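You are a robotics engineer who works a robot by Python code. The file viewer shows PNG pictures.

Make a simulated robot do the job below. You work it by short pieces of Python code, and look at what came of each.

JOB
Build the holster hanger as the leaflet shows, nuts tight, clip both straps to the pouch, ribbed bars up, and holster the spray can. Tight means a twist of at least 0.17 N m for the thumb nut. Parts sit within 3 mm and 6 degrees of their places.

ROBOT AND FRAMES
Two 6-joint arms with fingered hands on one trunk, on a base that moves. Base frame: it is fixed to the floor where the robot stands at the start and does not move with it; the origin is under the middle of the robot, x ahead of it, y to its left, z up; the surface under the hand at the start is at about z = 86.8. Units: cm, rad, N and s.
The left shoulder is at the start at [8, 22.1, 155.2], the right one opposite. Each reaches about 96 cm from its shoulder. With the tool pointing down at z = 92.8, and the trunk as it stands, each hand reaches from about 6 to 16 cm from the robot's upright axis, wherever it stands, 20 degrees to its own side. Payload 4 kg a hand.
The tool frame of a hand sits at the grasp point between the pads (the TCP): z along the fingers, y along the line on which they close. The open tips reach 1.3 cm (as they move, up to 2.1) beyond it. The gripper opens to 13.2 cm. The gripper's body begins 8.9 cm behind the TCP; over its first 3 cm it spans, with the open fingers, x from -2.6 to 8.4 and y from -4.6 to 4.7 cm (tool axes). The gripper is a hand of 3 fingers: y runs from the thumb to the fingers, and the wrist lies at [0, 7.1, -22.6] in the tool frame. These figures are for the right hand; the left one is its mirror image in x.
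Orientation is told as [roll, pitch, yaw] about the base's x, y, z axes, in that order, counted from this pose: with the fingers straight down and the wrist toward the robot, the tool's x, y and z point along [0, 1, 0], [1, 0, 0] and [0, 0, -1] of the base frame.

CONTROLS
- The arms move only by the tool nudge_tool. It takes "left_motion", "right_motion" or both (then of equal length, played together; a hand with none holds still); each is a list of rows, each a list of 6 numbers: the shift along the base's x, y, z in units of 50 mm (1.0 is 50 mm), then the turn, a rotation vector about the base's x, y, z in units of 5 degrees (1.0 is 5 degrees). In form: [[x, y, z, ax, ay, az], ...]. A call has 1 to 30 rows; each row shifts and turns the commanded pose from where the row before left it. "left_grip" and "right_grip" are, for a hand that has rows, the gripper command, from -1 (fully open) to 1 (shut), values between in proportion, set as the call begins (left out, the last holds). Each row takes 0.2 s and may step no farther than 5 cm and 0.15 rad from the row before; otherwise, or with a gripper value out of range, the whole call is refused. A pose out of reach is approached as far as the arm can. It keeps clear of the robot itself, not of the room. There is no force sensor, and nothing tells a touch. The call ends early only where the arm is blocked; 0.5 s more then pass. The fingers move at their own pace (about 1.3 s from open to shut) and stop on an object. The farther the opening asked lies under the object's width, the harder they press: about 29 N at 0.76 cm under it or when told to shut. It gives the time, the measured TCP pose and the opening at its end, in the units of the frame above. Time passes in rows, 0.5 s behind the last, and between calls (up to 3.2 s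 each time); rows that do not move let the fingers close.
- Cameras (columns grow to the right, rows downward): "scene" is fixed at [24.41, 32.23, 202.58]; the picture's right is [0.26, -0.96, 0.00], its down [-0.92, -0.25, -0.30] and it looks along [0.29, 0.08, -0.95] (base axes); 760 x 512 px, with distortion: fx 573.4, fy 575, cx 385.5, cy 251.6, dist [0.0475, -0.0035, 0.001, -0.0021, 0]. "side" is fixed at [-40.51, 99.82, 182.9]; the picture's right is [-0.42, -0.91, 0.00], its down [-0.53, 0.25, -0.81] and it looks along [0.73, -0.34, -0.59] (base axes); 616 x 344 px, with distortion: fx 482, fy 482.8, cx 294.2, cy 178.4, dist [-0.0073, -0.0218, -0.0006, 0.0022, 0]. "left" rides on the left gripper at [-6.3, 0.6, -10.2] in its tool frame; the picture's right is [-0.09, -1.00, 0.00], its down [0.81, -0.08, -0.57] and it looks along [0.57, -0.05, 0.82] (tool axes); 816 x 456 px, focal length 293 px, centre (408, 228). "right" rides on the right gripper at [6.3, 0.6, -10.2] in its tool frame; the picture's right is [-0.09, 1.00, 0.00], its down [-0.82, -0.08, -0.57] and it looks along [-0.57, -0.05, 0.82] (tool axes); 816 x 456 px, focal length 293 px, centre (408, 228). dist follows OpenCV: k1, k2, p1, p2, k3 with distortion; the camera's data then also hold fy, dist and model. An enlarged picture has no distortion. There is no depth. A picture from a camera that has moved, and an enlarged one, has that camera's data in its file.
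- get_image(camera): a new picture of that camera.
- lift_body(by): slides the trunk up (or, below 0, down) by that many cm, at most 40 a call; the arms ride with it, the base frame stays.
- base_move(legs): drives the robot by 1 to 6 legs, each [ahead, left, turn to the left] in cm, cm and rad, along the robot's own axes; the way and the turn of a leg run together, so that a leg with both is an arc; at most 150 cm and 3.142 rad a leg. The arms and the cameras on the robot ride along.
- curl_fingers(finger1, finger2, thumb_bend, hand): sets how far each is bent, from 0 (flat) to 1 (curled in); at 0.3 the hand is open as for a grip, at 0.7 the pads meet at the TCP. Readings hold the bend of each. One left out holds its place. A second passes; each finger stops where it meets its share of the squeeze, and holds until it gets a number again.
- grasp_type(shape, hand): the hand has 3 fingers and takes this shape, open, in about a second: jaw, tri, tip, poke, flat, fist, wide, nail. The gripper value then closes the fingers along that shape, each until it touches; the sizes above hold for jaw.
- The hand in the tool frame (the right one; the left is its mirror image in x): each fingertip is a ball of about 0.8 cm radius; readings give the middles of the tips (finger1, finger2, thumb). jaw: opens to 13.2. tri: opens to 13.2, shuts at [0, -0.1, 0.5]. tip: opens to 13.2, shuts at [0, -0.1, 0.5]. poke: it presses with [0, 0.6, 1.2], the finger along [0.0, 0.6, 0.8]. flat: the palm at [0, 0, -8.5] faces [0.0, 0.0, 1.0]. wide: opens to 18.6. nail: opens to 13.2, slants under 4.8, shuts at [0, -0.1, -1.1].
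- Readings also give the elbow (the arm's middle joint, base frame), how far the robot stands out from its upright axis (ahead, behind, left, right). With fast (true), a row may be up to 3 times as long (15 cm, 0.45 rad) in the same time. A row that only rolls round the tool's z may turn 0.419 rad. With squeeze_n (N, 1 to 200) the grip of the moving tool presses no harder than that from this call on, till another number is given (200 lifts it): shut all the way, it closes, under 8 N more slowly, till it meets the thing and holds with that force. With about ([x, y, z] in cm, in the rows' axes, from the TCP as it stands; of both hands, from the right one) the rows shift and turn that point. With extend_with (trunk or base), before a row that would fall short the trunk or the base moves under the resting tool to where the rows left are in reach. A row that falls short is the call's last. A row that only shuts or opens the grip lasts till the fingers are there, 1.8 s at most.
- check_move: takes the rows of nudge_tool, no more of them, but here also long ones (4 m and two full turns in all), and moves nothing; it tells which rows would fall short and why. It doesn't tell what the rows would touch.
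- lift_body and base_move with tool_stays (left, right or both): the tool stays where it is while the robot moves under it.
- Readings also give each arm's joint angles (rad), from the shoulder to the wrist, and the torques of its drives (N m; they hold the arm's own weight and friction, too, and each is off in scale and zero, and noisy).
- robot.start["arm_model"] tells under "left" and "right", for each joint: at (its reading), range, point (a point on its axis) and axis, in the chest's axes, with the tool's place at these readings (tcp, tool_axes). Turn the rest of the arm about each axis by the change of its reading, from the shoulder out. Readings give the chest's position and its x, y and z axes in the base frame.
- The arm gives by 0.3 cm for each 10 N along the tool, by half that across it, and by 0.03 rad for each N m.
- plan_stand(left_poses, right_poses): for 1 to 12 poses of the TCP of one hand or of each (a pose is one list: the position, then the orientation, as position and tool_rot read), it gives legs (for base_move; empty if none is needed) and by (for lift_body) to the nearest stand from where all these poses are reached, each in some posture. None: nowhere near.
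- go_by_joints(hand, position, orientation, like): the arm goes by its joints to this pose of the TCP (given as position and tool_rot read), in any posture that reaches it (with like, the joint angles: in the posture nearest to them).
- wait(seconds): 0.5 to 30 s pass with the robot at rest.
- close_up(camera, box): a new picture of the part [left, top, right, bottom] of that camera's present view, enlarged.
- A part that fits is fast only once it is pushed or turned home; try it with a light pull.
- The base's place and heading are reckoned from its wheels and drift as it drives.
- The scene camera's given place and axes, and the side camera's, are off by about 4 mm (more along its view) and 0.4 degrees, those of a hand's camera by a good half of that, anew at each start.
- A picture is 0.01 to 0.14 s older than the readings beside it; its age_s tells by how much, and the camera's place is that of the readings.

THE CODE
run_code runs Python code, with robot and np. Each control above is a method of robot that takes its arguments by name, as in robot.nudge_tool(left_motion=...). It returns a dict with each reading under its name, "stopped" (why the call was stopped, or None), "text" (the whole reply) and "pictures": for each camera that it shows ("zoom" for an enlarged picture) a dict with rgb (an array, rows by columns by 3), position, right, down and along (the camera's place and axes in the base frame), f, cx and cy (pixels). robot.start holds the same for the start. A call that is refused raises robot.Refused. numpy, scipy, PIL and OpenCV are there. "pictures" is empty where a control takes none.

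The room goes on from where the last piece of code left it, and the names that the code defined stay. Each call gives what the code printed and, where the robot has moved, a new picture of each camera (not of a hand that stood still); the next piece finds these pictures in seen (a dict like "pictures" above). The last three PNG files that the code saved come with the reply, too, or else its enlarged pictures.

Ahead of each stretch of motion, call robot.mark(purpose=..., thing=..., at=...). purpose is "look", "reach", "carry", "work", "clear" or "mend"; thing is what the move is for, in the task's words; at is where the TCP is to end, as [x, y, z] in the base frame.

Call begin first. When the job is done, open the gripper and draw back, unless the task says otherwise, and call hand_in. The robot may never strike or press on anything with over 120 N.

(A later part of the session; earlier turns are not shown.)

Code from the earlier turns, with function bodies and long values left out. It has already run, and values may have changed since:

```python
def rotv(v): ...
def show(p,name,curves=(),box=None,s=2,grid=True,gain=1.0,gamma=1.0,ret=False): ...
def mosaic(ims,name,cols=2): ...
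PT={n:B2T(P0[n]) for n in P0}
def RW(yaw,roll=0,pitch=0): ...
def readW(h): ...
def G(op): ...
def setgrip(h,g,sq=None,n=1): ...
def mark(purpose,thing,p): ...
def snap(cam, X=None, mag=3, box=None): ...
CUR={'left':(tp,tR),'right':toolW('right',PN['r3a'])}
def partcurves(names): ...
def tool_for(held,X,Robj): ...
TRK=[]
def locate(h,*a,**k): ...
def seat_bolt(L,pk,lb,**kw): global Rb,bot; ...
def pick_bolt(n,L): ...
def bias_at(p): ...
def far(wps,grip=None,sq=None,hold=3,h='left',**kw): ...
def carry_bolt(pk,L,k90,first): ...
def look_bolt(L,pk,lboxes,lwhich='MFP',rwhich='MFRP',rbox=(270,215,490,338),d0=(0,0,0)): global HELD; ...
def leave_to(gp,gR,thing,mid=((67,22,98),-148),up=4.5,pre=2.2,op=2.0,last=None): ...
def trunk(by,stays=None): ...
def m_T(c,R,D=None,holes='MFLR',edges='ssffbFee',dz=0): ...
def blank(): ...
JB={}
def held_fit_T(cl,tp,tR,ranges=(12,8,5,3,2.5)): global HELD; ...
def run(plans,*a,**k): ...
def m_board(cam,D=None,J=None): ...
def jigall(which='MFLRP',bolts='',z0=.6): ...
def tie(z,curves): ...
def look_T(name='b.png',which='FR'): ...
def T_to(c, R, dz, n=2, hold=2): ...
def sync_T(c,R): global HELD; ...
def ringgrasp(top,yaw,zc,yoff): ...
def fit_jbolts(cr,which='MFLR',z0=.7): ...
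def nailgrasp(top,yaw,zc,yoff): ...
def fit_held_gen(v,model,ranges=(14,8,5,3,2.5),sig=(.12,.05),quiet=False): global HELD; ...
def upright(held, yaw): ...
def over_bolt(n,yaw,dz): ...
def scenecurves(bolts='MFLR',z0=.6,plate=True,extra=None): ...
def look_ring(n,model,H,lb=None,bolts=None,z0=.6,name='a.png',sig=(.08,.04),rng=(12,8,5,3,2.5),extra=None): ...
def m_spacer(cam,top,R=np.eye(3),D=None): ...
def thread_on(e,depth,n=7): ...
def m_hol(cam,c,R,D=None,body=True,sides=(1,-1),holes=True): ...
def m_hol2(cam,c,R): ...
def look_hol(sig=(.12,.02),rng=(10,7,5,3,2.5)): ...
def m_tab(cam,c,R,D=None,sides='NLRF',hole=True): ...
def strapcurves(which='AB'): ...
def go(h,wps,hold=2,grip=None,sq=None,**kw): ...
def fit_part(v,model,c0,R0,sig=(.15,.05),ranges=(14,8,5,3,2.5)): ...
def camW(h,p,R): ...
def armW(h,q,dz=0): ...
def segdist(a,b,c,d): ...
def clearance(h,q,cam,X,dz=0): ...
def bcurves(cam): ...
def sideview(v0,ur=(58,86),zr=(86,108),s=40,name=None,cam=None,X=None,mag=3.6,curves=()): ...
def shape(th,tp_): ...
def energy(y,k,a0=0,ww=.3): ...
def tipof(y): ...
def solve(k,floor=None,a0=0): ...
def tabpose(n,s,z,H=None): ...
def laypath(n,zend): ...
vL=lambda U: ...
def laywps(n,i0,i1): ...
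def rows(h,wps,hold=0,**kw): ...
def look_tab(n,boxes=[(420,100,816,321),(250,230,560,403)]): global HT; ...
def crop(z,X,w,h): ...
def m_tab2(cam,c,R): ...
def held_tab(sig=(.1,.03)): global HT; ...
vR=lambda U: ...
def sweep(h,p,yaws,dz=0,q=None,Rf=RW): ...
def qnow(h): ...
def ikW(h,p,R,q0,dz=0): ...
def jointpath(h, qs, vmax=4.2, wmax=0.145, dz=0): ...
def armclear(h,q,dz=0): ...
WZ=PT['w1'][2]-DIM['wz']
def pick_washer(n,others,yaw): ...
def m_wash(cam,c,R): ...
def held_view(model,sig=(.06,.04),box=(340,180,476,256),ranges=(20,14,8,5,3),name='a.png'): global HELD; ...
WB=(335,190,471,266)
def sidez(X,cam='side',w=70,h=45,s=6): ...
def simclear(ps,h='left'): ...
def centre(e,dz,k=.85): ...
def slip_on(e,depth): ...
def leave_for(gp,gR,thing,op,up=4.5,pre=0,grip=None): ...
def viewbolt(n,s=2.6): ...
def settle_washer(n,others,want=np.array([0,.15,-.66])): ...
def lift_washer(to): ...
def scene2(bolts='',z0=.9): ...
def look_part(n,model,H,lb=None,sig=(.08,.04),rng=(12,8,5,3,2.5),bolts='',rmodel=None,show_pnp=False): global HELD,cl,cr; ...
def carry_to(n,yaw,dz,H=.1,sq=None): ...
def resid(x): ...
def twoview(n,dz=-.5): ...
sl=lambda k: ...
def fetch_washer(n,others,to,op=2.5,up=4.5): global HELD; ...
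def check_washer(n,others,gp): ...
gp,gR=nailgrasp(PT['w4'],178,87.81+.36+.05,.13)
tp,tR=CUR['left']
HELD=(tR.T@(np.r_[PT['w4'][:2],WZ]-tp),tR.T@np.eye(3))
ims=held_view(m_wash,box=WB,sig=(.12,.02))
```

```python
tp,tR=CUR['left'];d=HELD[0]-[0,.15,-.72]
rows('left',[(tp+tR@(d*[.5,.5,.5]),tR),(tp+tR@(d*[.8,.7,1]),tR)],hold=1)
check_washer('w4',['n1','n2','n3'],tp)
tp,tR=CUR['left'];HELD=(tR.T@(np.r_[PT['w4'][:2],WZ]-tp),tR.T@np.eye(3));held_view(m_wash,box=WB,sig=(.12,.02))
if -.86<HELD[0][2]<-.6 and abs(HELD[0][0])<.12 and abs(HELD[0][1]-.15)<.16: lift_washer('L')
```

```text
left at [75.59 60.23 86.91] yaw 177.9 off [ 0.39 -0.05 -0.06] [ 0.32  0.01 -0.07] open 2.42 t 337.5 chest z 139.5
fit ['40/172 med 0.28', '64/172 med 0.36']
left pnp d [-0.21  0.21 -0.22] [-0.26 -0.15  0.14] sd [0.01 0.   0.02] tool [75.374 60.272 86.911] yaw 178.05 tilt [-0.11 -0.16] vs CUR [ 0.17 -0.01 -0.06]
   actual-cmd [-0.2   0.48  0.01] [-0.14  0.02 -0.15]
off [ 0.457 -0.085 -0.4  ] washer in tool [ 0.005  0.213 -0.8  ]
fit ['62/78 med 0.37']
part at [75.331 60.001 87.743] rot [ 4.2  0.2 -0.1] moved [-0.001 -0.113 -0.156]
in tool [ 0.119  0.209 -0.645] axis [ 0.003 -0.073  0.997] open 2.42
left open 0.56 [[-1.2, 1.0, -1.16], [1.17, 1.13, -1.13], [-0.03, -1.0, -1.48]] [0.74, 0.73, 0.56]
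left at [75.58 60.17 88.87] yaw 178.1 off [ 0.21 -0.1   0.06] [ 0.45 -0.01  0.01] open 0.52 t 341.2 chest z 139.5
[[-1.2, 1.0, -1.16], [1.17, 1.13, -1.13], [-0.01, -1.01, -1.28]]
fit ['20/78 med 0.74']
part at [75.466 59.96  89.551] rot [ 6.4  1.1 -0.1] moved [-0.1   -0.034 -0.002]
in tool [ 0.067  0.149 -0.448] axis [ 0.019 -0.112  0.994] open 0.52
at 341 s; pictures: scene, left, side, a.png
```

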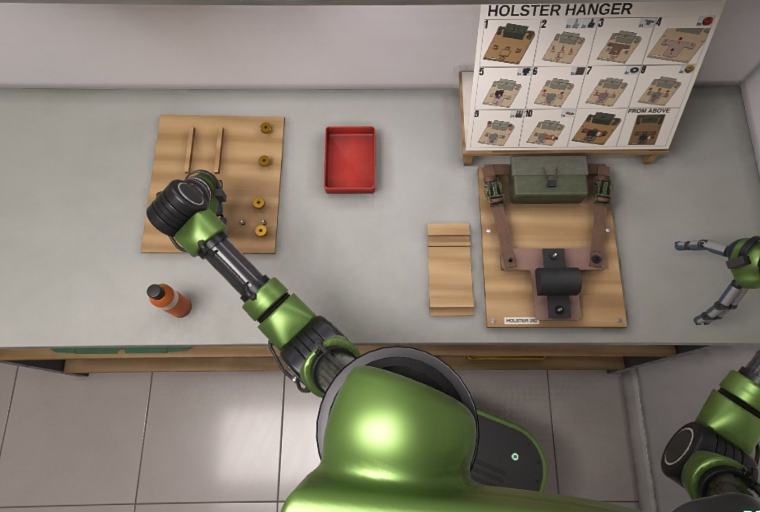

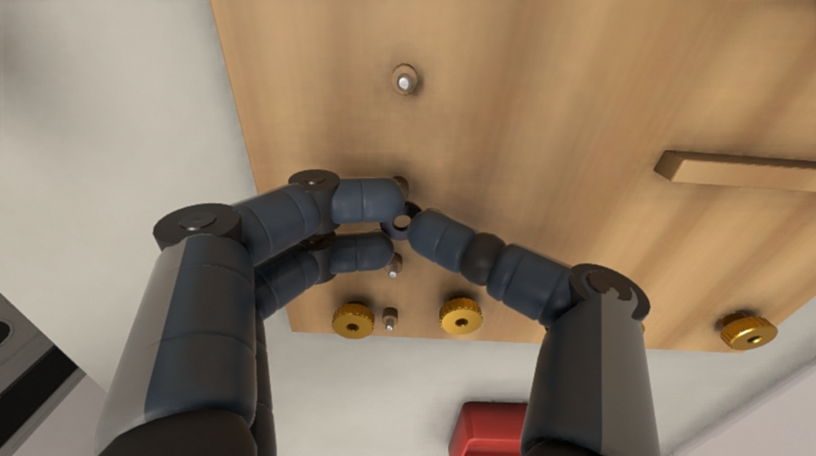

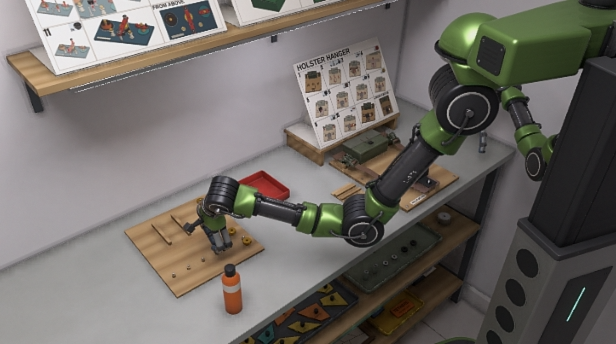

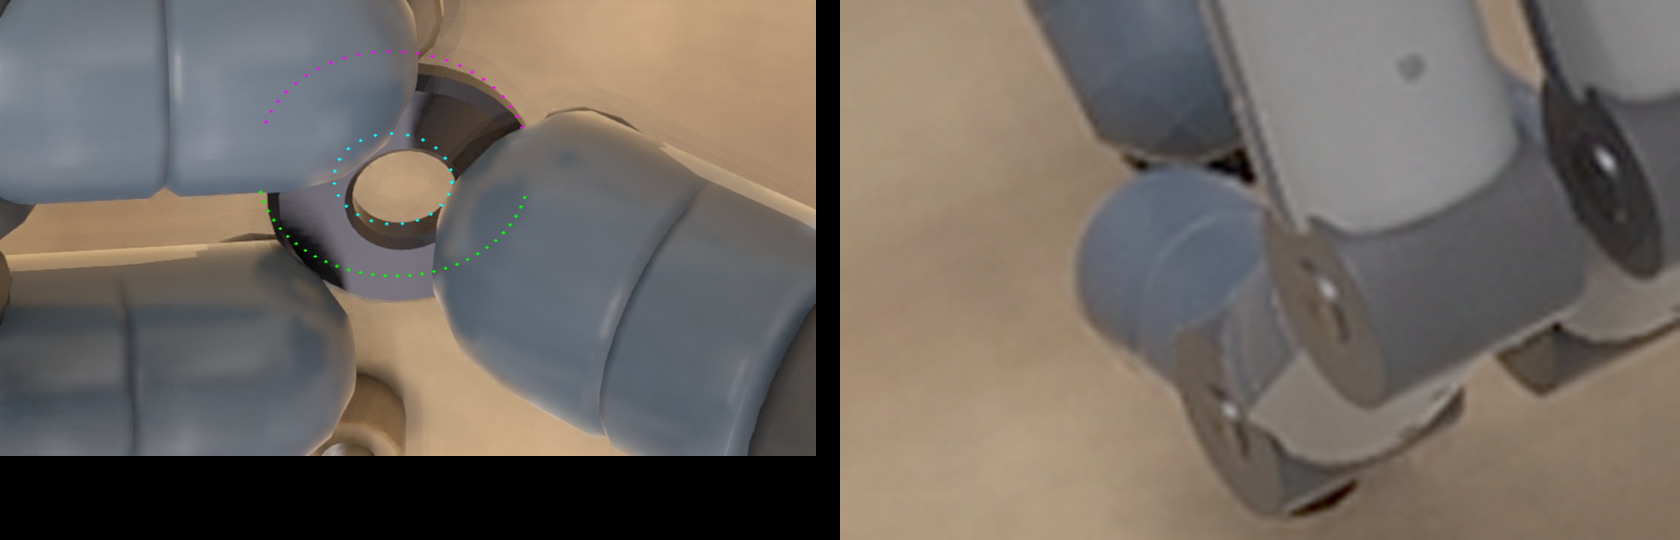

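```python
tp,tR=CUR['left'];HELD=(np.array([.0,.07,-.68]),tR.T@rotv(np.radians([0,4,0])))
carry_to('L',95,.35,H=.13,sq=3)
LB3=[(346,0,816,263),(100,0,570,263),(200,230,604,456)]
e,R=look_part('L',m_wash,.13,lb=LB3,sig=(.06,.04),bolts='MR')
```

```text
min margin 0.22, can clearance 9.1, elbow z 101.9
left at [65.99 -0.36 90.23] yaw 94.7 off [ 0.32 -0.17  0.1 ] [ 0.17 -0.41 -0.2 ] open 0.47 t 346.4 chest z 139.58
fit ['70/476 med 1.18', '41/476 med 0.48', '70/476 med 0.39']
left pnp d [ 0.06  0.15 -0.24] [-0.31  0.46  0.25] sd [0.01 0.01 0.01] tool [65.891 -0.227 90.061] yaw 94.98 tilt [-0.54 -0.26] vs CUR [-0.1   0.14 -0.17]
   actual-cmd [ 0.02  0.45 -0.06] [-0.33  0.36 -0.1 ]
fit ['269/476 med 0.40']
right pnp d [ 0.12 -0.04 -0.14] [ 0.07 -0.08  0.08] sd [0.02 0.01 0.01] tool [ 60.369 -34.541  92.624] yaw -172.44 tilt [-3.4  23.76] vs CUR [-0.04  0.06 -0.04]
fit ['36/78 med 0.38']
part at [65.868 -0.158 90.747] rot [  4.6   0.5 -83.1] moved [-0.024 -0.004  0.006]
>>> bottom - tip [-0.146  0.147  0.469] in tool [ 0.024  0.068 -0.686] axis [-0.042 -0.06   0.997] open 0.47
at 346 s; pictures: scene, left, side, b.png, a.png
```

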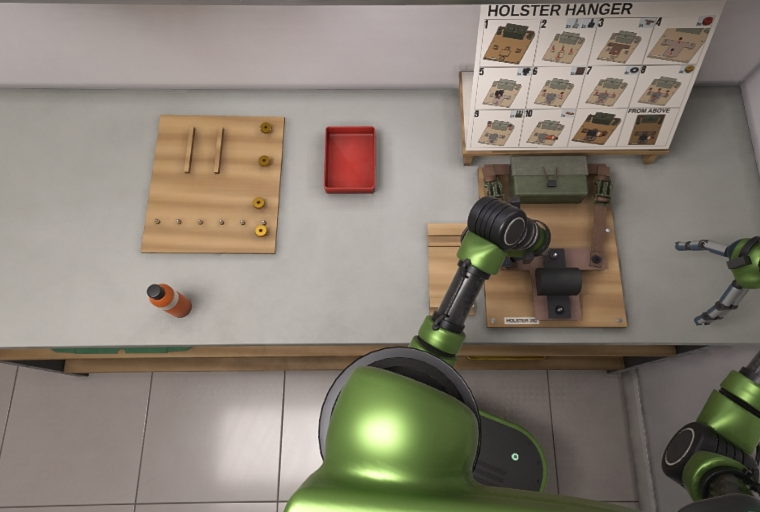

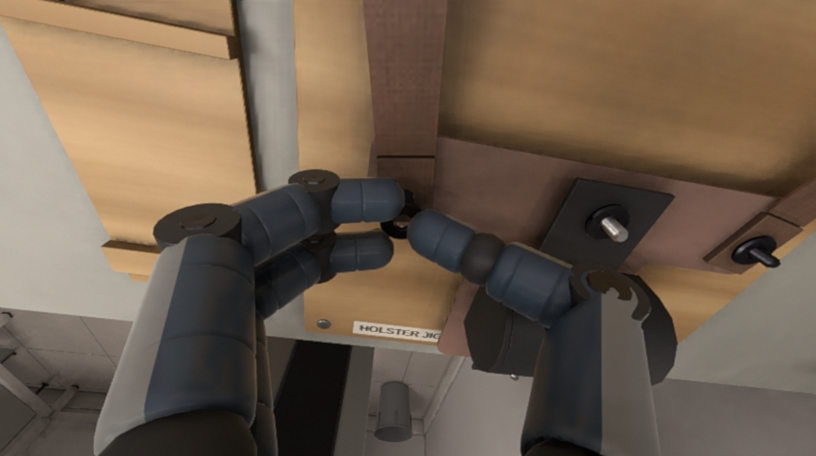

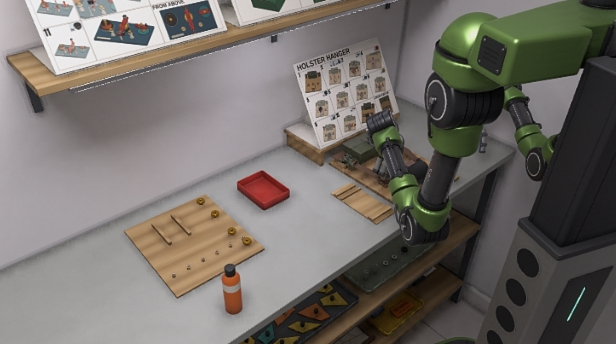

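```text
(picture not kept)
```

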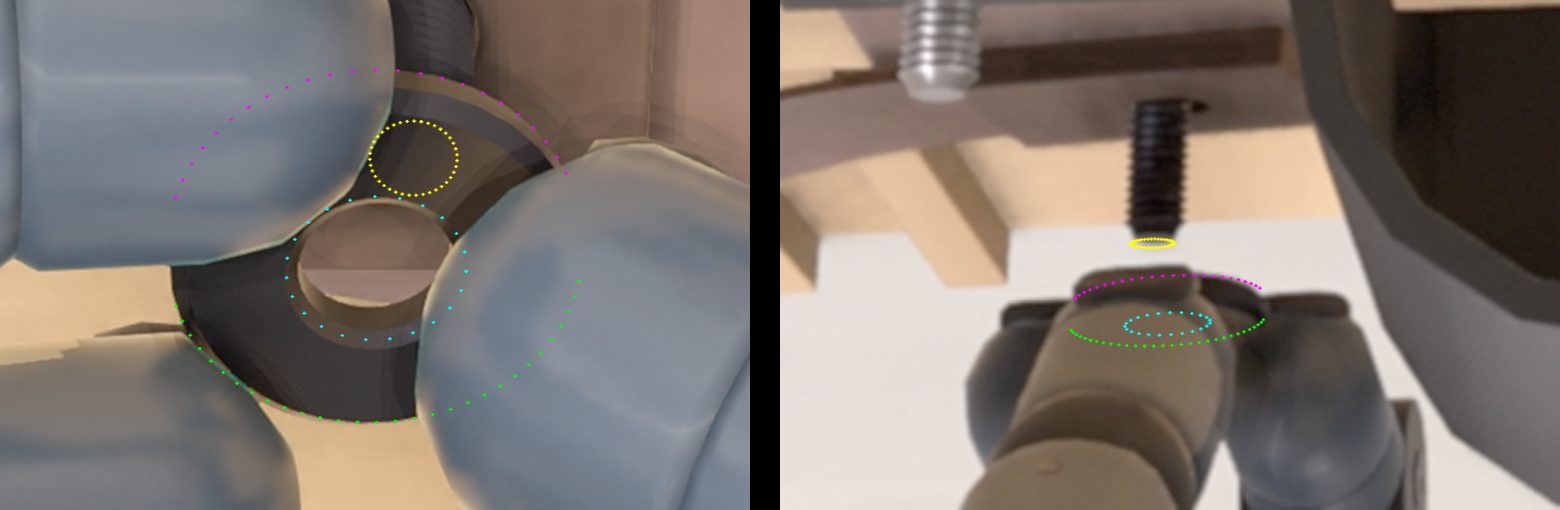

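```python
centre(np.array([-.15,.15,.47]),.1,k=.55)
e,R=look_part('L',m_wash,.13,lb=LB3,sig=(.04,.03),bolts='MR')
```

```text
left at [65.92 -0.38 89.73] yaw 94.7 off [-0.05 -0.07  0.04] [ 0.5  -0.64 -0.25] open 0.47 t 347.2 chest z 139.58
fit ['61/476 med 0.30', '34/476 med 0.16', '71/476 med 0.25']
left pnp d [ 0.16  0.15 -0.2 ] [-0.27  0.31  0.36] sd [0.01 0.01 0.01] tool [65.892 -0.308 89.644] yaw 95.17 tilt [-0.39 -0.1 ] vs CUR [-0.08  0.   -0.05]
   actual-cmd [-0.06  0.45 -0.11] [-0.17  0.21  0.08]
fit ['270/476 med 0.43']
right pnp d [ 0.12 -0.03 -0.14] [ 0.07 -0.08  0.09] sd [0.02 0.01 0.01] tool [ 60.372 -34.534  92.621] yaw -172.43 tilt [-3.41 23.76] vs CUR [ 0.    0.01 -0.  ]
fit ['37/78 med 0.38']
part at [65.866 -0.241 90.331] rot [  5.1   0.7 -82.9] moved [-0.001  0.001 -0.   ]
>>> bottom - tip [-0.148  0.065  0.053] in tool [ 0.025  0.068 -0.686] axis [-0.046 -0.069  0.997] open 0.47
at 347 s; pictures: scene, left, side, b.png, a.png
```

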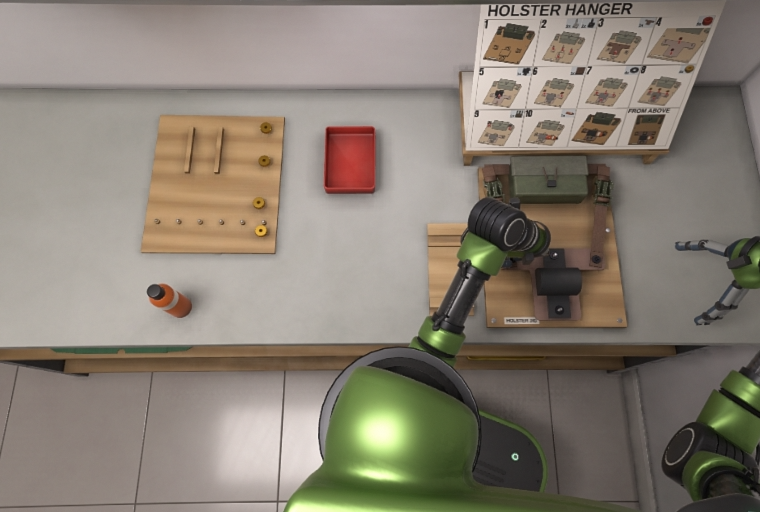

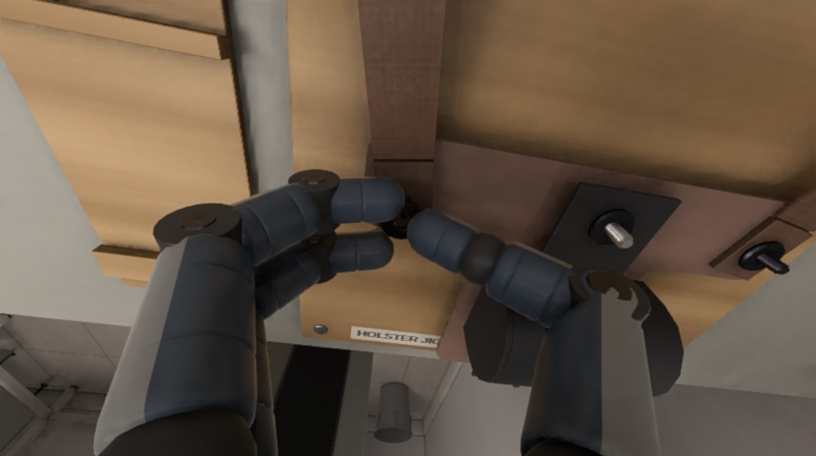

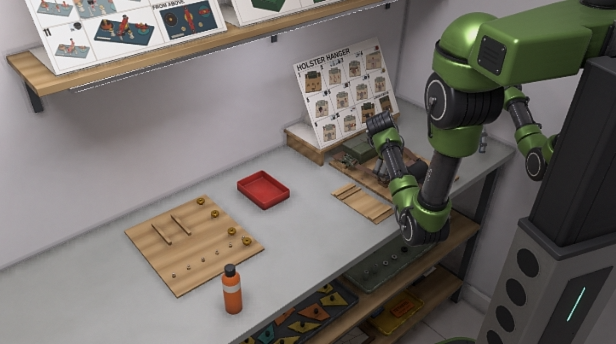

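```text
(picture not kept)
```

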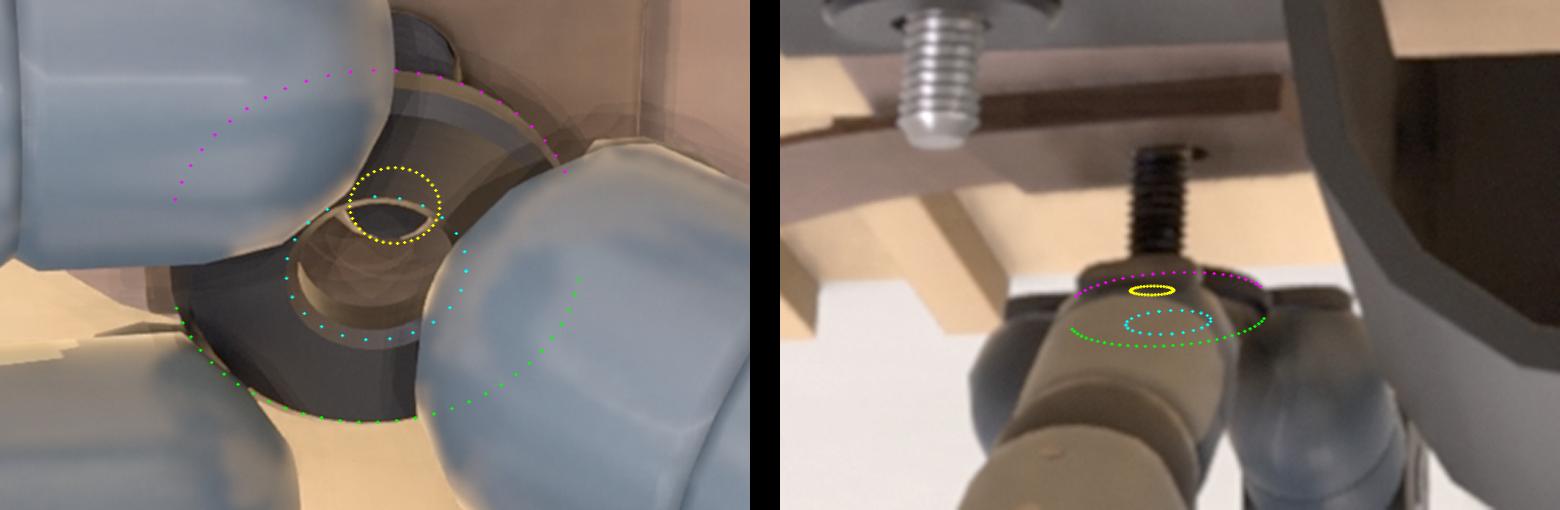

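```python
import inspect
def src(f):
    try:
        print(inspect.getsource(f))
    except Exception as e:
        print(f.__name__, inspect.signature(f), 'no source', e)
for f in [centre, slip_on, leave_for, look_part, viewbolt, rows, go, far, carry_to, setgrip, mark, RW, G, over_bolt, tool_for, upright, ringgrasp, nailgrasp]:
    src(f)
print(CUR['left'], HELD)
```

```text
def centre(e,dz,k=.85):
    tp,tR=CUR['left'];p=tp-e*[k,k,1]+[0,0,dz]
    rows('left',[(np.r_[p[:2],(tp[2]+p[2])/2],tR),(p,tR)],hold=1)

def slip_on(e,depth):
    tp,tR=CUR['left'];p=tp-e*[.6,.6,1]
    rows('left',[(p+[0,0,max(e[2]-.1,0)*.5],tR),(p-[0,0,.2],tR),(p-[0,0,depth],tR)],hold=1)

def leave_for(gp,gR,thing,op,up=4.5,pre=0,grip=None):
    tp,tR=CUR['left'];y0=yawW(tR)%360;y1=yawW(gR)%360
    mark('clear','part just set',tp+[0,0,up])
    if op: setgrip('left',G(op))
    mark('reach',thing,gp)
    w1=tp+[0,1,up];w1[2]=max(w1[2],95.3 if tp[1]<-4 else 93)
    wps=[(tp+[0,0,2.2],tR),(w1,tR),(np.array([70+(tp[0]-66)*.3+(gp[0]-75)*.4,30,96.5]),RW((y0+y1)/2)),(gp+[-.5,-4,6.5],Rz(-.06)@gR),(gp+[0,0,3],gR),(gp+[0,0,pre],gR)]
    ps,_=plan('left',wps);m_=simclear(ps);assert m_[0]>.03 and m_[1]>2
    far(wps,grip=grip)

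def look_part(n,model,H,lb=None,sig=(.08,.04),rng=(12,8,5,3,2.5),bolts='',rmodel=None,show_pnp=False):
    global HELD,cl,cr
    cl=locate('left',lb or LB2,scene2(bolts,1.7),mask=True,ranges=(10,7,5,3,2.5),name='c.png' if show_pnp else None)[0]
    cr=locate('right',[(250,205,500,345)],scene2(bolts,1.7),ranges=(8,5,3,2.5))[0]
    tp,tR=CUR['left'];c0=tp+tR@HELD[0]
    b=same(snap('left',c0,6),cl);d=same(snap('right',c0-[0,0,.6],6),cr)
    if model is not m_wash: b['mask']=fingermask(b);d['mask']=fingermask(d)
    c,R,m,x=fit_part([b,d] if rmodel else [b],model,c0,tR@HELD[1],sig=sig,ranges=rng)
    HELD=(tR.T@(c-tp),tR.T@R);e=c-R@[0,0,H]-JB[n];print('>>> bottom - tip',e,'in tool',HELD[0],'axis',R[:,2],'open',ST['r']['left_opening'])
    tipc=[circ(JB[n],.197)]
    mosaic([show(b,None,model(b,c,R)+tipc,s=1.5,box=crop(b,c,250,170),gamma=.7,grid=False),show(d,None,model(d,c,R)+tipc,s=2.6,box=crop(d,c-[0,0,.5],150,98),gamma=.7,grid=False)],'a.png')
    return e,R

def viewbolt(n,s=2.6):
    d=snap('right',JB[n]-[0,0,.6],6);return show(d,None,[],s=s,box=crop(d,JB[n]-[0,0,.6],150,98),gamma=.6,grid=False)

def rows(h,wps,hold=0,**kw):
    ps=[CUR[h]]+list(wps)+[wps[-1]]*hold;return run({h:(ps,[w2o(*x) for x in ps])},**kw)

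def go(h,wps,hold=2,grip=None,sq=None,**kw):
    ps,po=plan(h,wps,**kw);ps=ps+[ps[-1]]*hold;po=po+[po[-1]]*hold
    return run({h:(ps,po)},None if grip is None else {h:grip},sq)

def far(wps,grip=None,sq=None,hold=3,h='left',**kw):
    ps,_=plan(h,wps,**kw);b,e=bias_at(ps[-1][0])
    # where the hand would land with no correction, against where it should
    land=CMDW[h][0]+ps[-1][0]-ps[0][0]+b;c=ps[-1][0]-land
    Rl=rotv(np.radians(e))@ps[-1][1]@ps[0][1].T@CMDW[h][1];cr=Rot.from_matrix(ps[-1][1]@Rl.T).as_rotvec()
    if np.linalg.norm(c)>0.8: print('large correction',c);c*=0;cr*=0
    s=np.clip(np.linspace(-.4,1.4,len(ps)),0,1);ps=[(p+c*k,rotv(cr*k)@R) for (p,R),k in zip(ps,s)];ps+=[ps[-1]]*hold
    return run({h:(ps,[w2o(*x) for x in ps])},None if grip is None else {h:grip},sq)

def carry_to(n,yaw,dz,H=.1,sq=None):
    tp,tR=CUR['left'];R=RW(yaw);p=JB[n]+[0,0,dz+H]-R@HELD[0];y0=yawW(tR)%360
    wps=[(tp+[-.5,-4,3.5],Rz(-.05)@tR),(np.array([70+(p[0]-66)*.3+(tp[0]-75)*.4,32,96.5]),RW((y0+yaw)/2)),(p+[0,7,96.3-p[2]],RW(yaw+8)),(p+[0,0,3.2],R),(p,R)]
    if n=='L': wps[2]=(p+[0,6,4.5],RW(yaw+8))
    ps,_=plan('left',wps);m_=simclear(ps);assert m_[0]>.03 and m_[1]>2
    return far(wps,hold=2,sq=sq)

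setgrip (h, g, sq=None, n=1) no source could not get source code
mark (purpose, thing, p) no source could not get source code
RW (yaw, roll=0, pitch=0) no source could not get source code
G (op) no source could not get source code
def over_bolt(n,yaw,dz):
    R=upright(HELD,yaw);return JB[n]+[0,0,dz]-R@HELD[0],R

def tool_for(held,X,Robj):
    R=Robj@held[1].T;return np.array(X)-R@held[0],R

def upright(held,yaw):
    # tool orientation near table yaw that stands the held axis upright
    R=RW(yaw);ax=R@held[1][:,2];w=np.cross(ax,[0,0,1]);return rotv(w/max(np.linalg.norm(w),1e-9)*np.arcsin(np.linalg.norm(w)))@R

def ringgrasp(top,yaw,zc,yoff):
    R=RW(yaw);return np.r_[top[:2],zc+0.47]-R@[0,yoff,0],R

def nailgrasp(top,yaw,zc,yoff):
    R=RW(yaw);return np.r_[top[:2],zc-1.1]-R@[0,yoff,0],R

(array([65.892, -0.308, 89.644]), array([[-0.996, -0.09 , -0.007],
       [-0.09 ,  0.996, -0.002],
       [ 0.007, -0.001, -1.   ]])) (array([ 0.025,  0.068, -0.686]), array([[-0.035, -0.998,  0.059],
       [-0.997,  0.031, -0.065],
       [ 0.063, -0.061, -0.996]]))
at 347 s; pictures: none, as the robot has not moved
```

```python
mark('carry','washer onto bolt L',JB['L']+[0,0,-.9])
tp,tR=CUR['left'];p=tp+[.10,-.035,0.02]
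rows('left',[((tp+p)/2,tR),(p,tR)],hold=1)
print(CUR['left'][0],readW('left')[0])
e,R=look_part('L',m_wash,.13,lb=LB3,sig=(.04,.03),bolts='MR')
```

```text
left at [66.16 -0.26 89.87] yaw 94.7 off [0.16 0.08 0.21] [ 0.33 -0.37 -0.43] open 0.47 t 347.8 chest z 139.58
[65.992 -0.343 89.664] [66.155 -0.262 89.87 ]
fit ['58/476 med 0.71', '33/476 med 0.72', '56/476 med 0.58']
left pnp d [ 0.05 -0.05  0.06] [ 0.15 -0.42 -0.17] sd [0.01 0.01 0.01] tool [66.187 -0.436 90.029] yaw 94.74 tilt [0.25 0.29] vs CUR [ 0.19 -0.09  0.37]
   actual-cmd [0.13 0.36 0.26] [ 0.21 -0.43 -0.35]
fit ['279/476 med 0.40']
right pnp d [ 0.12 -0.04 -0.13] [ 0.07 -0.08  0.09] sd [0.02 0.01 0.01] tool [ 60.374 -34.542  92.624] yaw -172.43 tilt [-3.41 23.75] vs CUR [ 0.   -0.01  0.  ]
fit ['37/78 med 0.33']
part at [66.156 -0.373 90.719] rot [  5.6   0.2 -83.3] moved [ 0.003 -0.     0.004]
>>> bottom - tip [ 0.144 -0.068  0.442] in tool [ 0.022  0.068 -0.69 ] axis [-0.058 -0.069  0.996] open 0.47
at 348 s; pictures: scene, side, b.png, a.png
```

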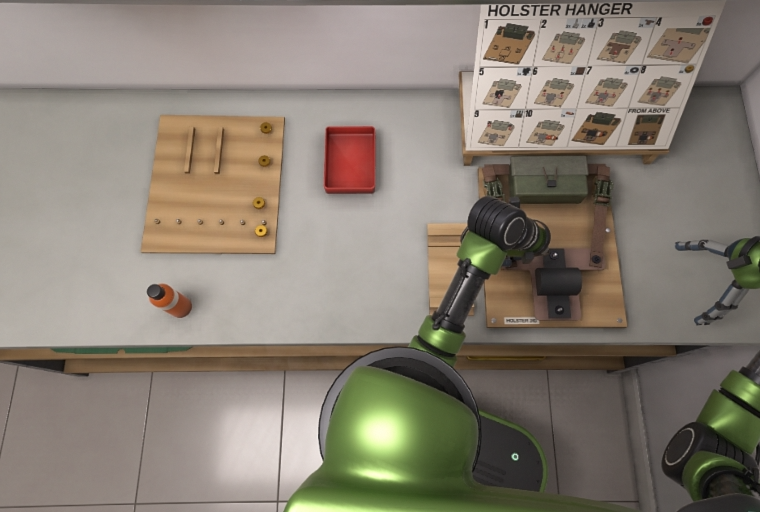

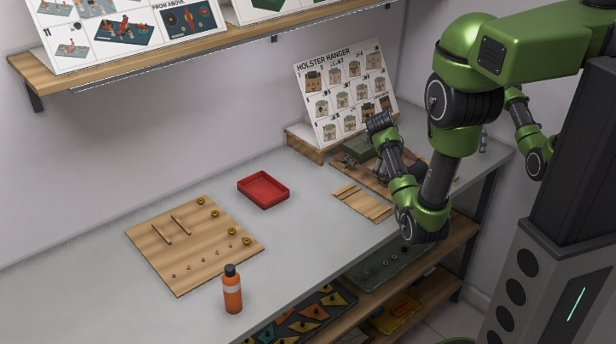

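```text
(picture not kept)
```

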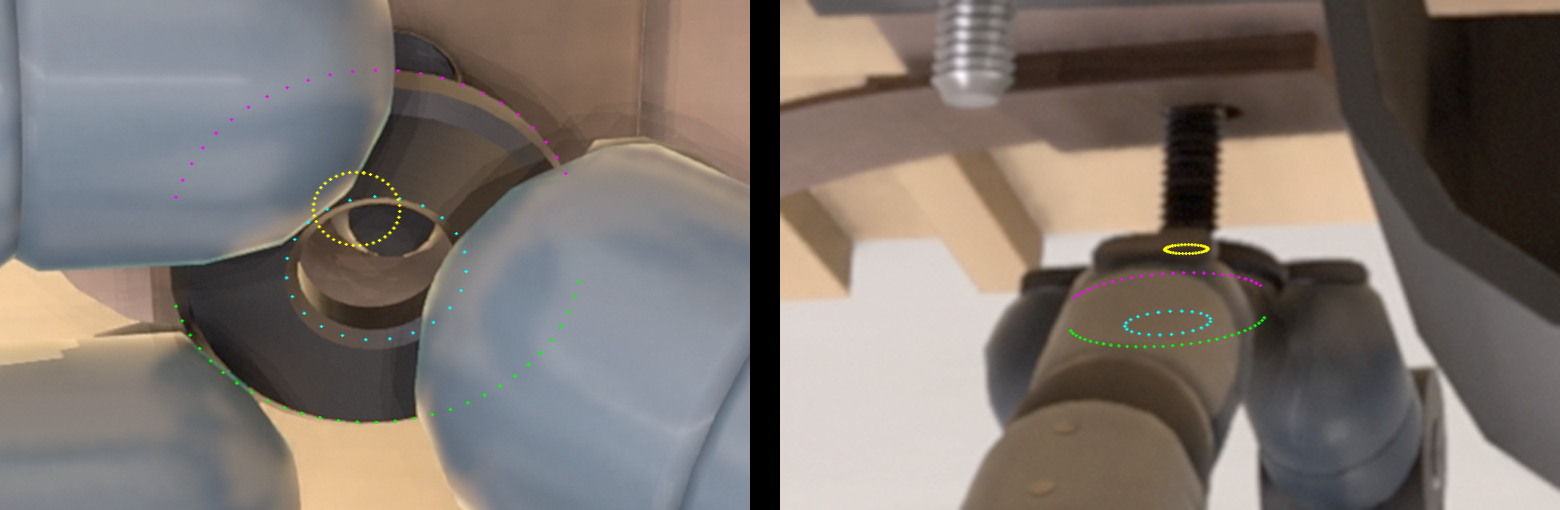

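```python
tp,tR=CUR['left'];p=tp+[0.0,0.0,-0.22]
rows('left',[((tp+p)/2,tR),(p,tR)],hold=1)
print(CUR['left'][0],readW('left')[0])
e,R=look_part('L',m_wash,.13,lb=LB3,sig=(.04,.03),bolts='MR')
```

```text
left at [66.16 -0.18 89.71] yaw 94.7 off [-0.03  0.26 -0.1 ] [-0.05  0.16 -0.  ] open 0.47 t 348.5 chest z 139.58
[66.187 -0.436 89.809] [66.158 -0.18  89.71 ]
fit ['63/476 med 0.23', '31/476 med 0.19', '74/476 med 0.20']
left pnp d [ 0.15  0.19 -0.2 ] [-0.3   0.23  0.39] sd [0.01 0.01 0.01] tool [66.154 -0.228 89.603] yaw 95.16 tilt [-0.42 -0.18] vs CUR [-0.03  0.21 -0.21]
   actual-cmd [0.1  0.56 0.05] [-0.25  0.24  0.08]
fit ['280/476 med 0.40']
right pnp d [ 0.13 -0.04 -0.13] [ 0.07 -0.08  0.09] sd [0.02 0.01 0.01] tool [ 60.374 -34.54   92.622] yaw -172.43 tilt [-3.41 23.75] vs CUR [ 0.  0. -0.]
fit ['35/78 med 0.43']
part at [66.133 -0.16  90.297] rot [  5.1   0.5 -82.9] moved [ 0.002 -0.     0.004]
>>> bottom - tip [0.119 0.145 0.02 ] in tool [ 0.02   0.068 -0.694] axis [-0.048 -0.066  0.997] open 0.47
at 349 s; pictures: scene, side, b.png, a.png
```

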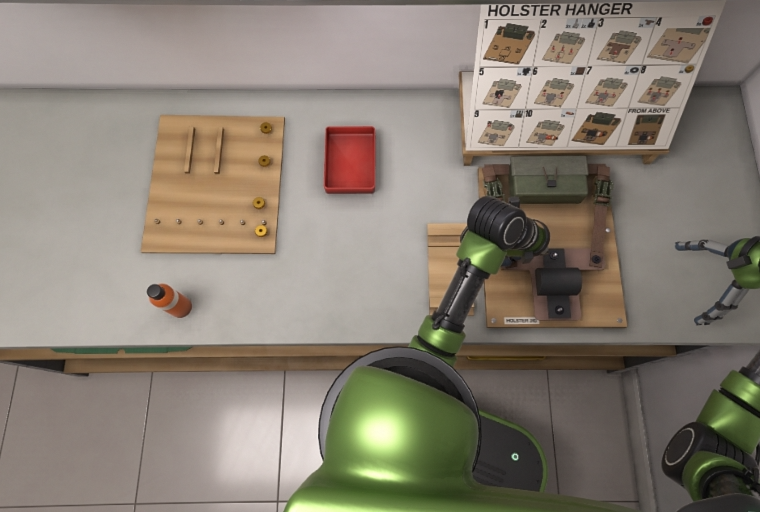

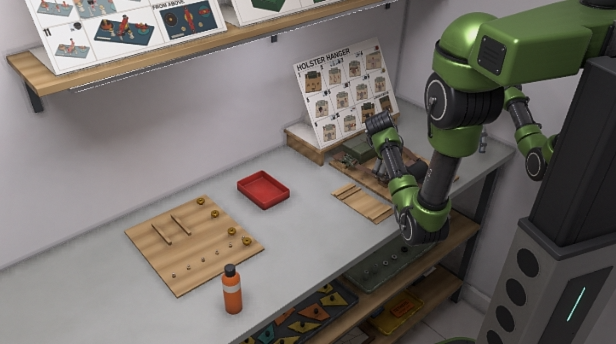

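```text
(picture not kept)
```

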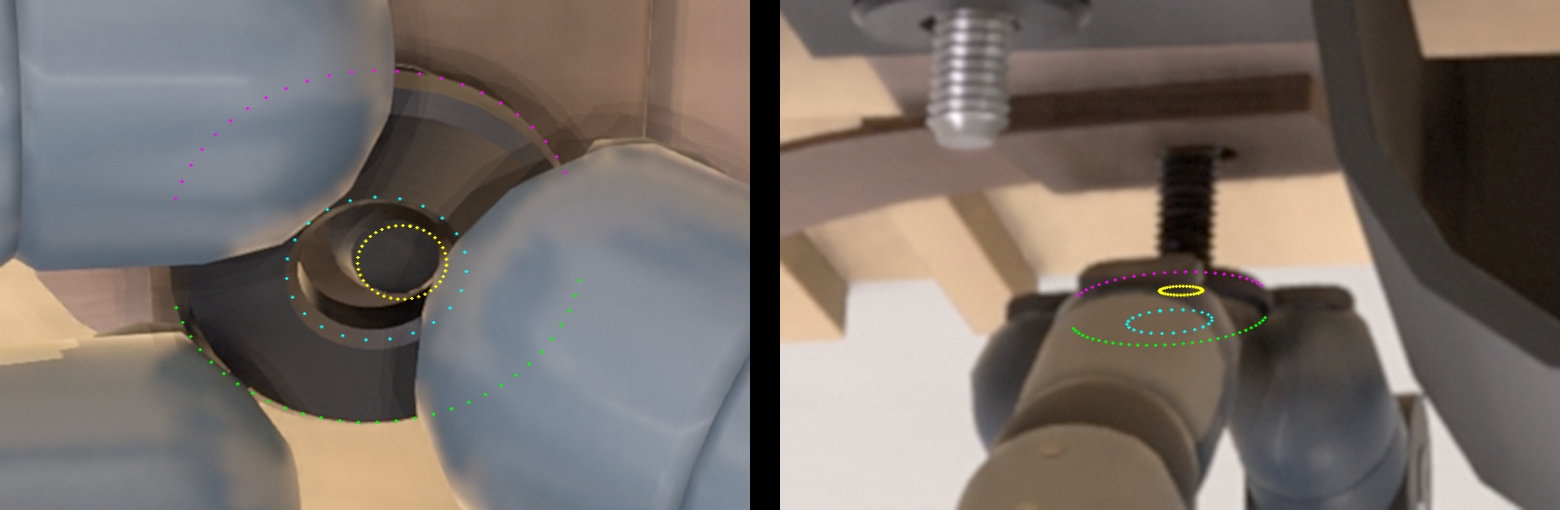

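```python
tp,tR=CUR['left'];p=tp+[-0.08,-0.10,-0.2]
rows('left',[(tp+[-.06,-.08,-.04],tR),(p,tR)],hold=1)
print(CUR['left'][0],readW('left')[0])
e,R=look_part('L',m_wash,.13,lb=LB3,sig=(.04,.03),bolts='MR')
```

```text
left at [66.24 -0.33 89.49] yaw 94.7 off [ 0.17 -0.    0.09] [ 0.41 -0.51 -0.42] open 0.47 t 349.3 chest z 139.58
[66.074 -0.328 89.403] [66.241 -0.328 89.49 ]
fit ['72/476 med 0.52', '31/476 med 0.51', '55/476 med 0.53']
left pnp d [-0.01  0.09 -0.31] [-0.33  0.05  0.19] sd [0.01 0.01 0.01] tool [65.938 -0.375 89.308] yaw 94.97 tilt [-0.18 -0.2 ] vs CUR [-0.14 -0.05 -0.1 ]
   actual-cmd [-0.04  0.52 -0.05] [-0.28  0.   -0.11]
fit ['272/476 med 0.42']
right pnp d [ 0.12 -0.04 -0.14] [ 0.07 -0.09  0.09] sd [0.02 0.01 0.01] tool [ 60.368 -34.537  92.622] yaw -172.43 tilt [-3.41 23.75] vs CUR [-0.01  0.    0.  ]
fit ['36/78 med 0.43']
part at [65.919 -0.303 90.009] rot [  5.2   0.2 -83.1] moved [0.006 0.003 0.007]
>>> bottom - tip [-0.094  0.002 -0.269] in tool [ 0.014  0.07  -0.701] axis [-0.052 -0.064  0.997] open 0.47
at 349 s; pictures: scene, side, b.png, a.png
```

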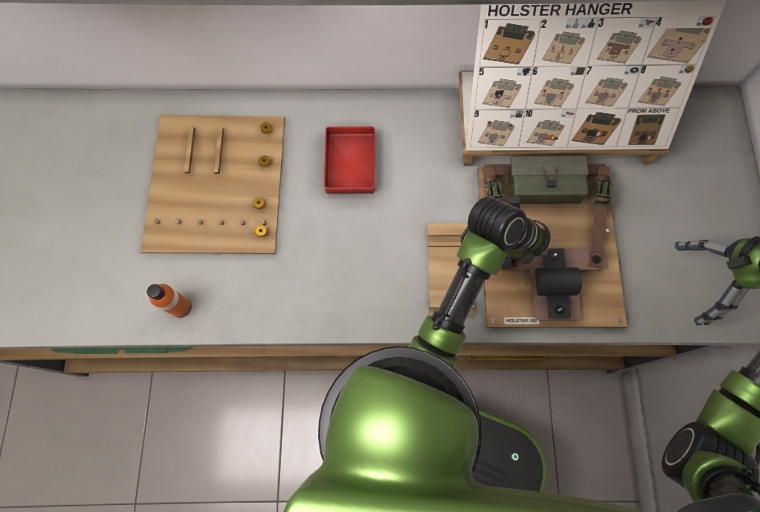

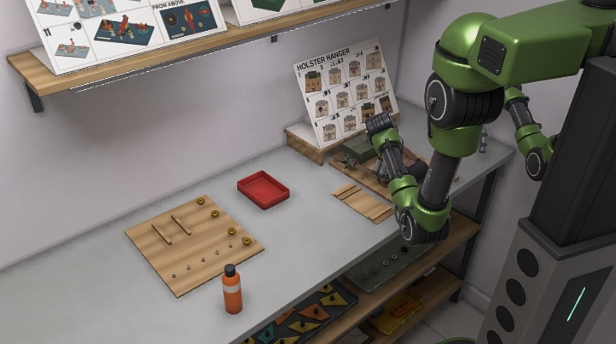

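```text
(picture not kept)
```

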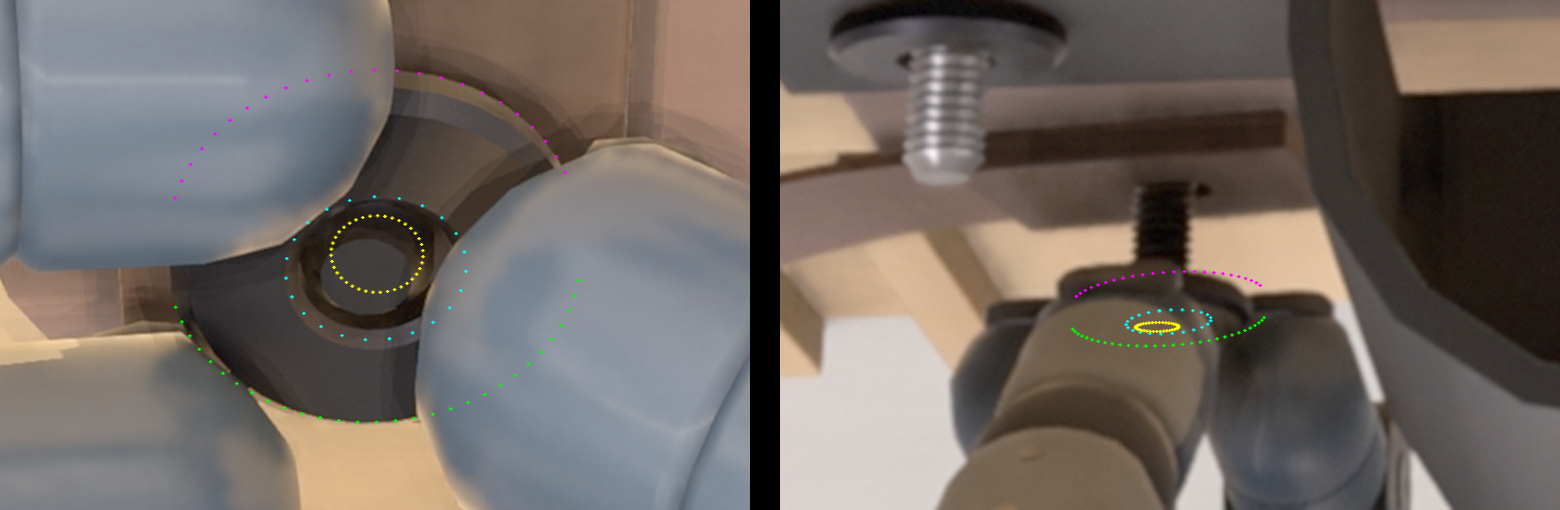

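```python
def yawrange(h,p,y0,q0,dz=0,step=5,Rf=RW):
    q,e,mg=ikW(h,p,Rf(y0),q0,dz)
    if e>1e-3: return None
    out={y0:(mg,q)}
    for sg in(1,-1):
        qq=q;y=y0
        while abs(y-y0)<360:
            y+=sg*step;q2,e,mg=ikW(h,p,Rf(y),qq,dz)
            if e>1e-3 or mg<.03 or abs(q2-qq).max()>.35: break
            qq=q2;out[y]=(mg,q2)
    return out
ql=qnow('left');qr=qnow('right')
for dz in(0,-6,6,12,18):
    s=''
    for n in 'LMRF':
        o=yawrange('left',JB[n]+[0,0,.4],95,ql,dz);s+=' %s %s'%(n,None if o is None else (min(o),max(o)))
    s+=' | right'
    for n in 'LMRF':
        o=yawrange('right',JB[n]+[0,0,.4],-140,qr,dz);s+=' %s %s'%(n,None if o is None else (min(o),max(o)))
    print(dz,s)
print({k:v for k,v in PT.items() if k[0] in 'nw'})
qb=ikW('left',[72.9,51.6,88.5],RW(170),ql)[0];print(qb)
for dz in(0,-6,6,-12):
    s=''
    for n in('n1','n2','n3','n4'):
        o=yawrange('left',np.r_[PT[n][:2],88.5],170,qb,dz);s+=' %s %s'%(n,None if o is None else (min(o),max(o)))
    print(dz,s)
a=snap('scene',PT['n1']+[3,0,0],6);b=snap('side',PT['n1']+[3,0,0],6)
mosaic([show(a,None,[],s=1.2,grid=False),show(b,None,[],s=1.4,grid=False)],'a.png')
```

```text
0  L (55, 135) M (45, 125) R (30, 120) F (40, 115) | right L (-150, -60) M (-160, -75) R (-170, -85) F (-155, -85)
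-6  L (70, 130) M (55, 125) R (40, 115) F (55, 115) | right L (-150, -75) M (-160, -90) R (-170, -100) F (-155, -95)
6  L (45, 135) M (30, 125) R (10, 120) F (30, 115) | right L (-150, -45) M (-160, -60) R (-170, -70) F (-160, -70)
12  L (30, 135) M (15, 125) R (-40, 120) F (15, 115) | right L (-150, 10) M (-160, -40) R (-170, -50) F (-160, -60)
18  L (5, 135) M (-215, 130) R (20, 120) F (-5, 115) | right L (-155, -45) M (-165, -25) R (-175, -25) F (-160, -35)
{'n1': array([72.882, 51.571, 88.317]), 'n2': array([79.224, 52.444, 88.317]), 'n3': array([89.104, 51.858, 88.317]), 'n4': array([97.245, 51.976, 88.317]), 'w1': array([75.369, 73.784, 88.057]), 'w2': array([75.297, 69.29 , 88.057]), 'w3': array([75.233, 64.782, 88.057]), 'w4': array([75.162, 60.276, 88.057]), 'w5': array([75.089, 55.772, 88.057]), 'w6': array([75.051, 51.274, 88.057])}
[ 1.077  0.192  0.     1.708  0.523 -1.431  2.314]
0  n1 (115, 205) n2 (105, 200) n3 (100, 195) n4 (160, 195)
-6  n1 (130, 200) n2 (115, 200) n3 (75, 195) n4 (140, 195)
6  n1 (100, 205) n2 (75, 200) n3 (125, 195) n4 None
-12  n1 (140, 200) n2 (130, 200) n3 (105, 195) n4 (125, 190)
at 349 s; pictures: a.png
```

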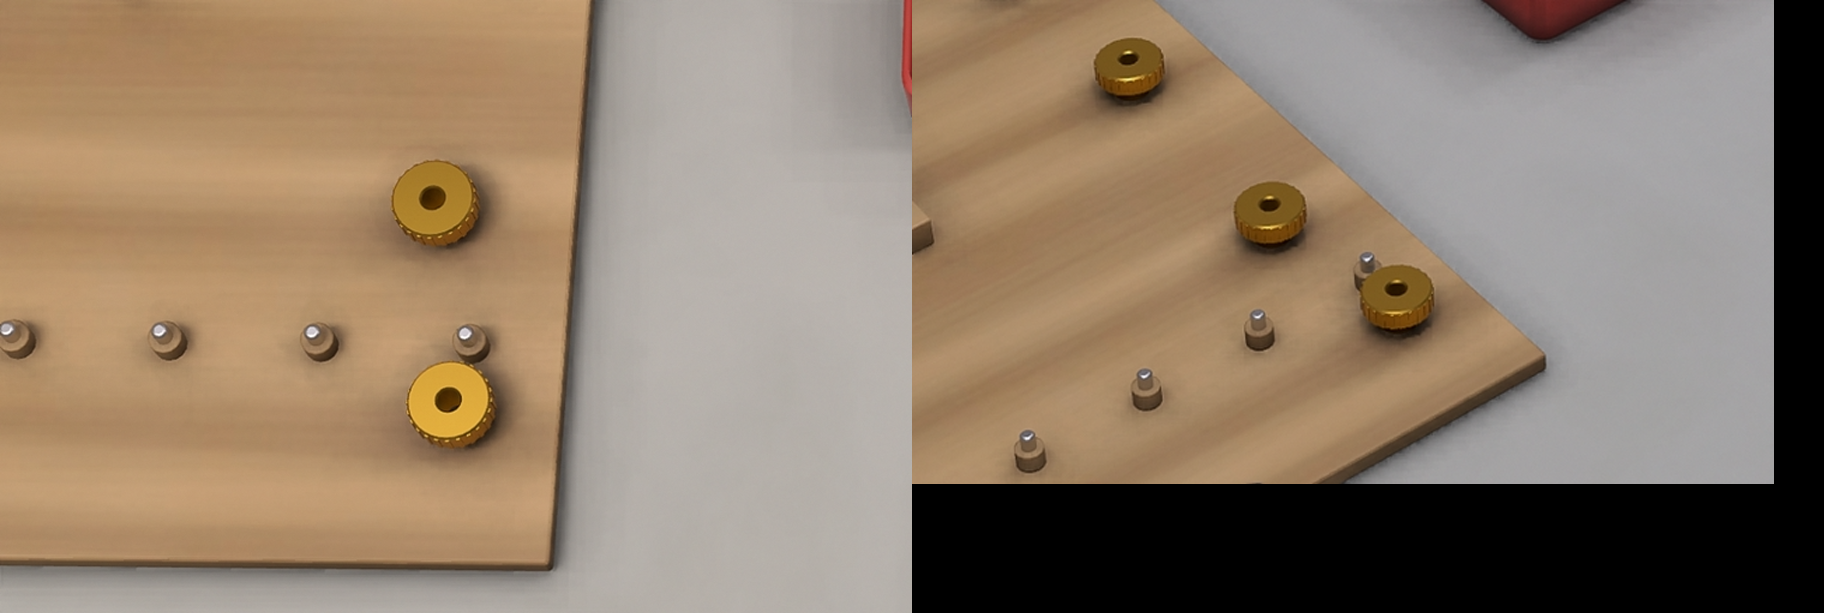

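```python
tp,tR=CUR['left'];p=tp+[0.02,0.0,-0.2]
rows('left',[((tp+p)/2,tR),(p,tR)],hold=0)
mark('clear','washer on bolt L',p+[0,2,5.2])
setgrip('left',G(2.5))
go('left',[(p+[0,0,2.2],tR),(p+[0,2,5.2],RW(100))],hold=0)
mosaic([viewbolt('L',s=4)],'a.png')
o=yawrange('left',np.r_[PT['n2'][:2],88.5],170,qb);print({k:round(v[0],2) for k,v in sorted(o.items())})
o=yawrange('left',np.r_[PT['n1'][:2],88.5],170,qb);print({k:round(v[0],2) for k,v in sorted(o.items())})
for n in 'RLMF':
    o=yawrange('left',JB[n]+[0,0,.4],95,ql);print(n,{k:round(v[0],2) for k,v in sorted(o.items())})
```

```text
left at [66.09 -0.31 89.26] yaw 94.7 off [0.13 0.07 0.15] [ 0.44 -0.28 -0.23] open 0.47 t 350.1 chest z 139.58
left open 2.43 [[-1.16, 2.04, -0.97], [1.22, 1.99, -1.15], [-0.01, -2.08, -1.22]] [0.68, 0.68, 0.48]
left at [66.05  1.68 94.36] yaw 100.0 off [0.09 0.05 0.05] [-0.01  0.06 -0.05] open 2.48 t 352.2 chest z 139.58
{105: np.float64(0.07), 110: np.float64(0.11), 115: np.float64(0.16), 120: np.float64(0.2), 125: np.float64(0.25), 130: np.float64(0.3), 135: np.float64(0.34), 140: np.float64(0.39), 145: np.float64(0.44), 150: np.float64(0.49), 155: np.float64(0.53), 160: np.float64(0.58), 165: np.float64(0.62), 170: np.float64(0.66), 175: np.float64(0.57), 180: np.float64(0.48), 185: np.float64(0.39), 190: np.float64(0.29), 195: np.float64(0.19), 200: np.float64(0.09)}
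{115: np.float64(0.05), 120: np.float64(0.1), 125: np.float64(0.15), 130: np.float64(0.19), 135: np.float64(0.24), 140: np.float64(0.29), 145: np.float64(0.34), 150: np.float64(0.39), 155: np.float64(0.44), 160: np.float64(0.49), 165: np.float64(0.53), 170: np.float64(0.58), 175: np.float64(0.6), 180: np.float64(0.52), 185: np.float64(0.43), 190: np.float64(0.34), 195: np.float64(0.24), 200: np.float64(0.14), 205: np.float64(0.04)}
R {30: np.float64(0.07), 35: np.float64(0.12), 40: np.float64(0.16), 45: np.float64(0.21), 50: np.float64(0.26), 55: np.float64(0.31), 60: np.float64(0.35), 65: np.float64(0.4), 70: np.float64(0.45), 75: np.float64(0.49), 80: np.float64(0.53), 85: np.float64(0.58), 90: np.float64(0.59), 95: np.float64(0.51), 100: np.float64(0.42), 105: np.float64(0.33), 110: np.float64(0.23), 115: np.float64(0.14), 120: np.float64(0.04)}
L {55: np.float64(0.03), 60: np.float64(0.08), 65: np.float64(0.13), 70: np.float64(0.18), 75: np.float64(0.24), 80: np.float64(0.29), 85: np.float64(0.33), 90: np.float64(0.38), 95: np.float64(0.43), 100: np.float64(0.47), 105: np.float64(0.52), 110: np.float64(0.5), 115: np.float64(0.41), 120: np.float64(0.32), 125: np.float64(0.23), 130: np.float64(0.14), 135: np.float64(0.04)}
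M {45: np.float64(0.06), 50: np.float64(0.1), 55: np.float64(0.15), 60: np.float64(0.2), 65: np.float64(0.25), 70: np.float64(0.3), 75: np.float64(0.35), 80: np.float64(0.39), 85: np.float64(0.44), 90: np.float64(0.48), 95: np.float64(0.52), 100: np.float64(0.52), 105: np.float64(0.44), 110: np.float64(0.35), 115: np.float64(0.26), 120: np.float64(0.17), 125: np.float64(0.07)}
F {40: np.float64(0.05), 45: np.float64(0.1), 50: np.float64(0.15), 55: np.float64(0.2), 60: np.float64(0.26), 65: np.float64(0.3), 70: np.float64(0.35), 75: np.float64(0.4), 80: np.float64(0.44), 85: np.float64(0.49), 90: np.float64(0.5), 95: np.float64(0.42), 100: np.float64(0.33), 105: np.float64(0.24), 110: np.float64(0.15), 115: np.float64(0.06)}
at 352 s; pictures: scene, left, side, a.png
```

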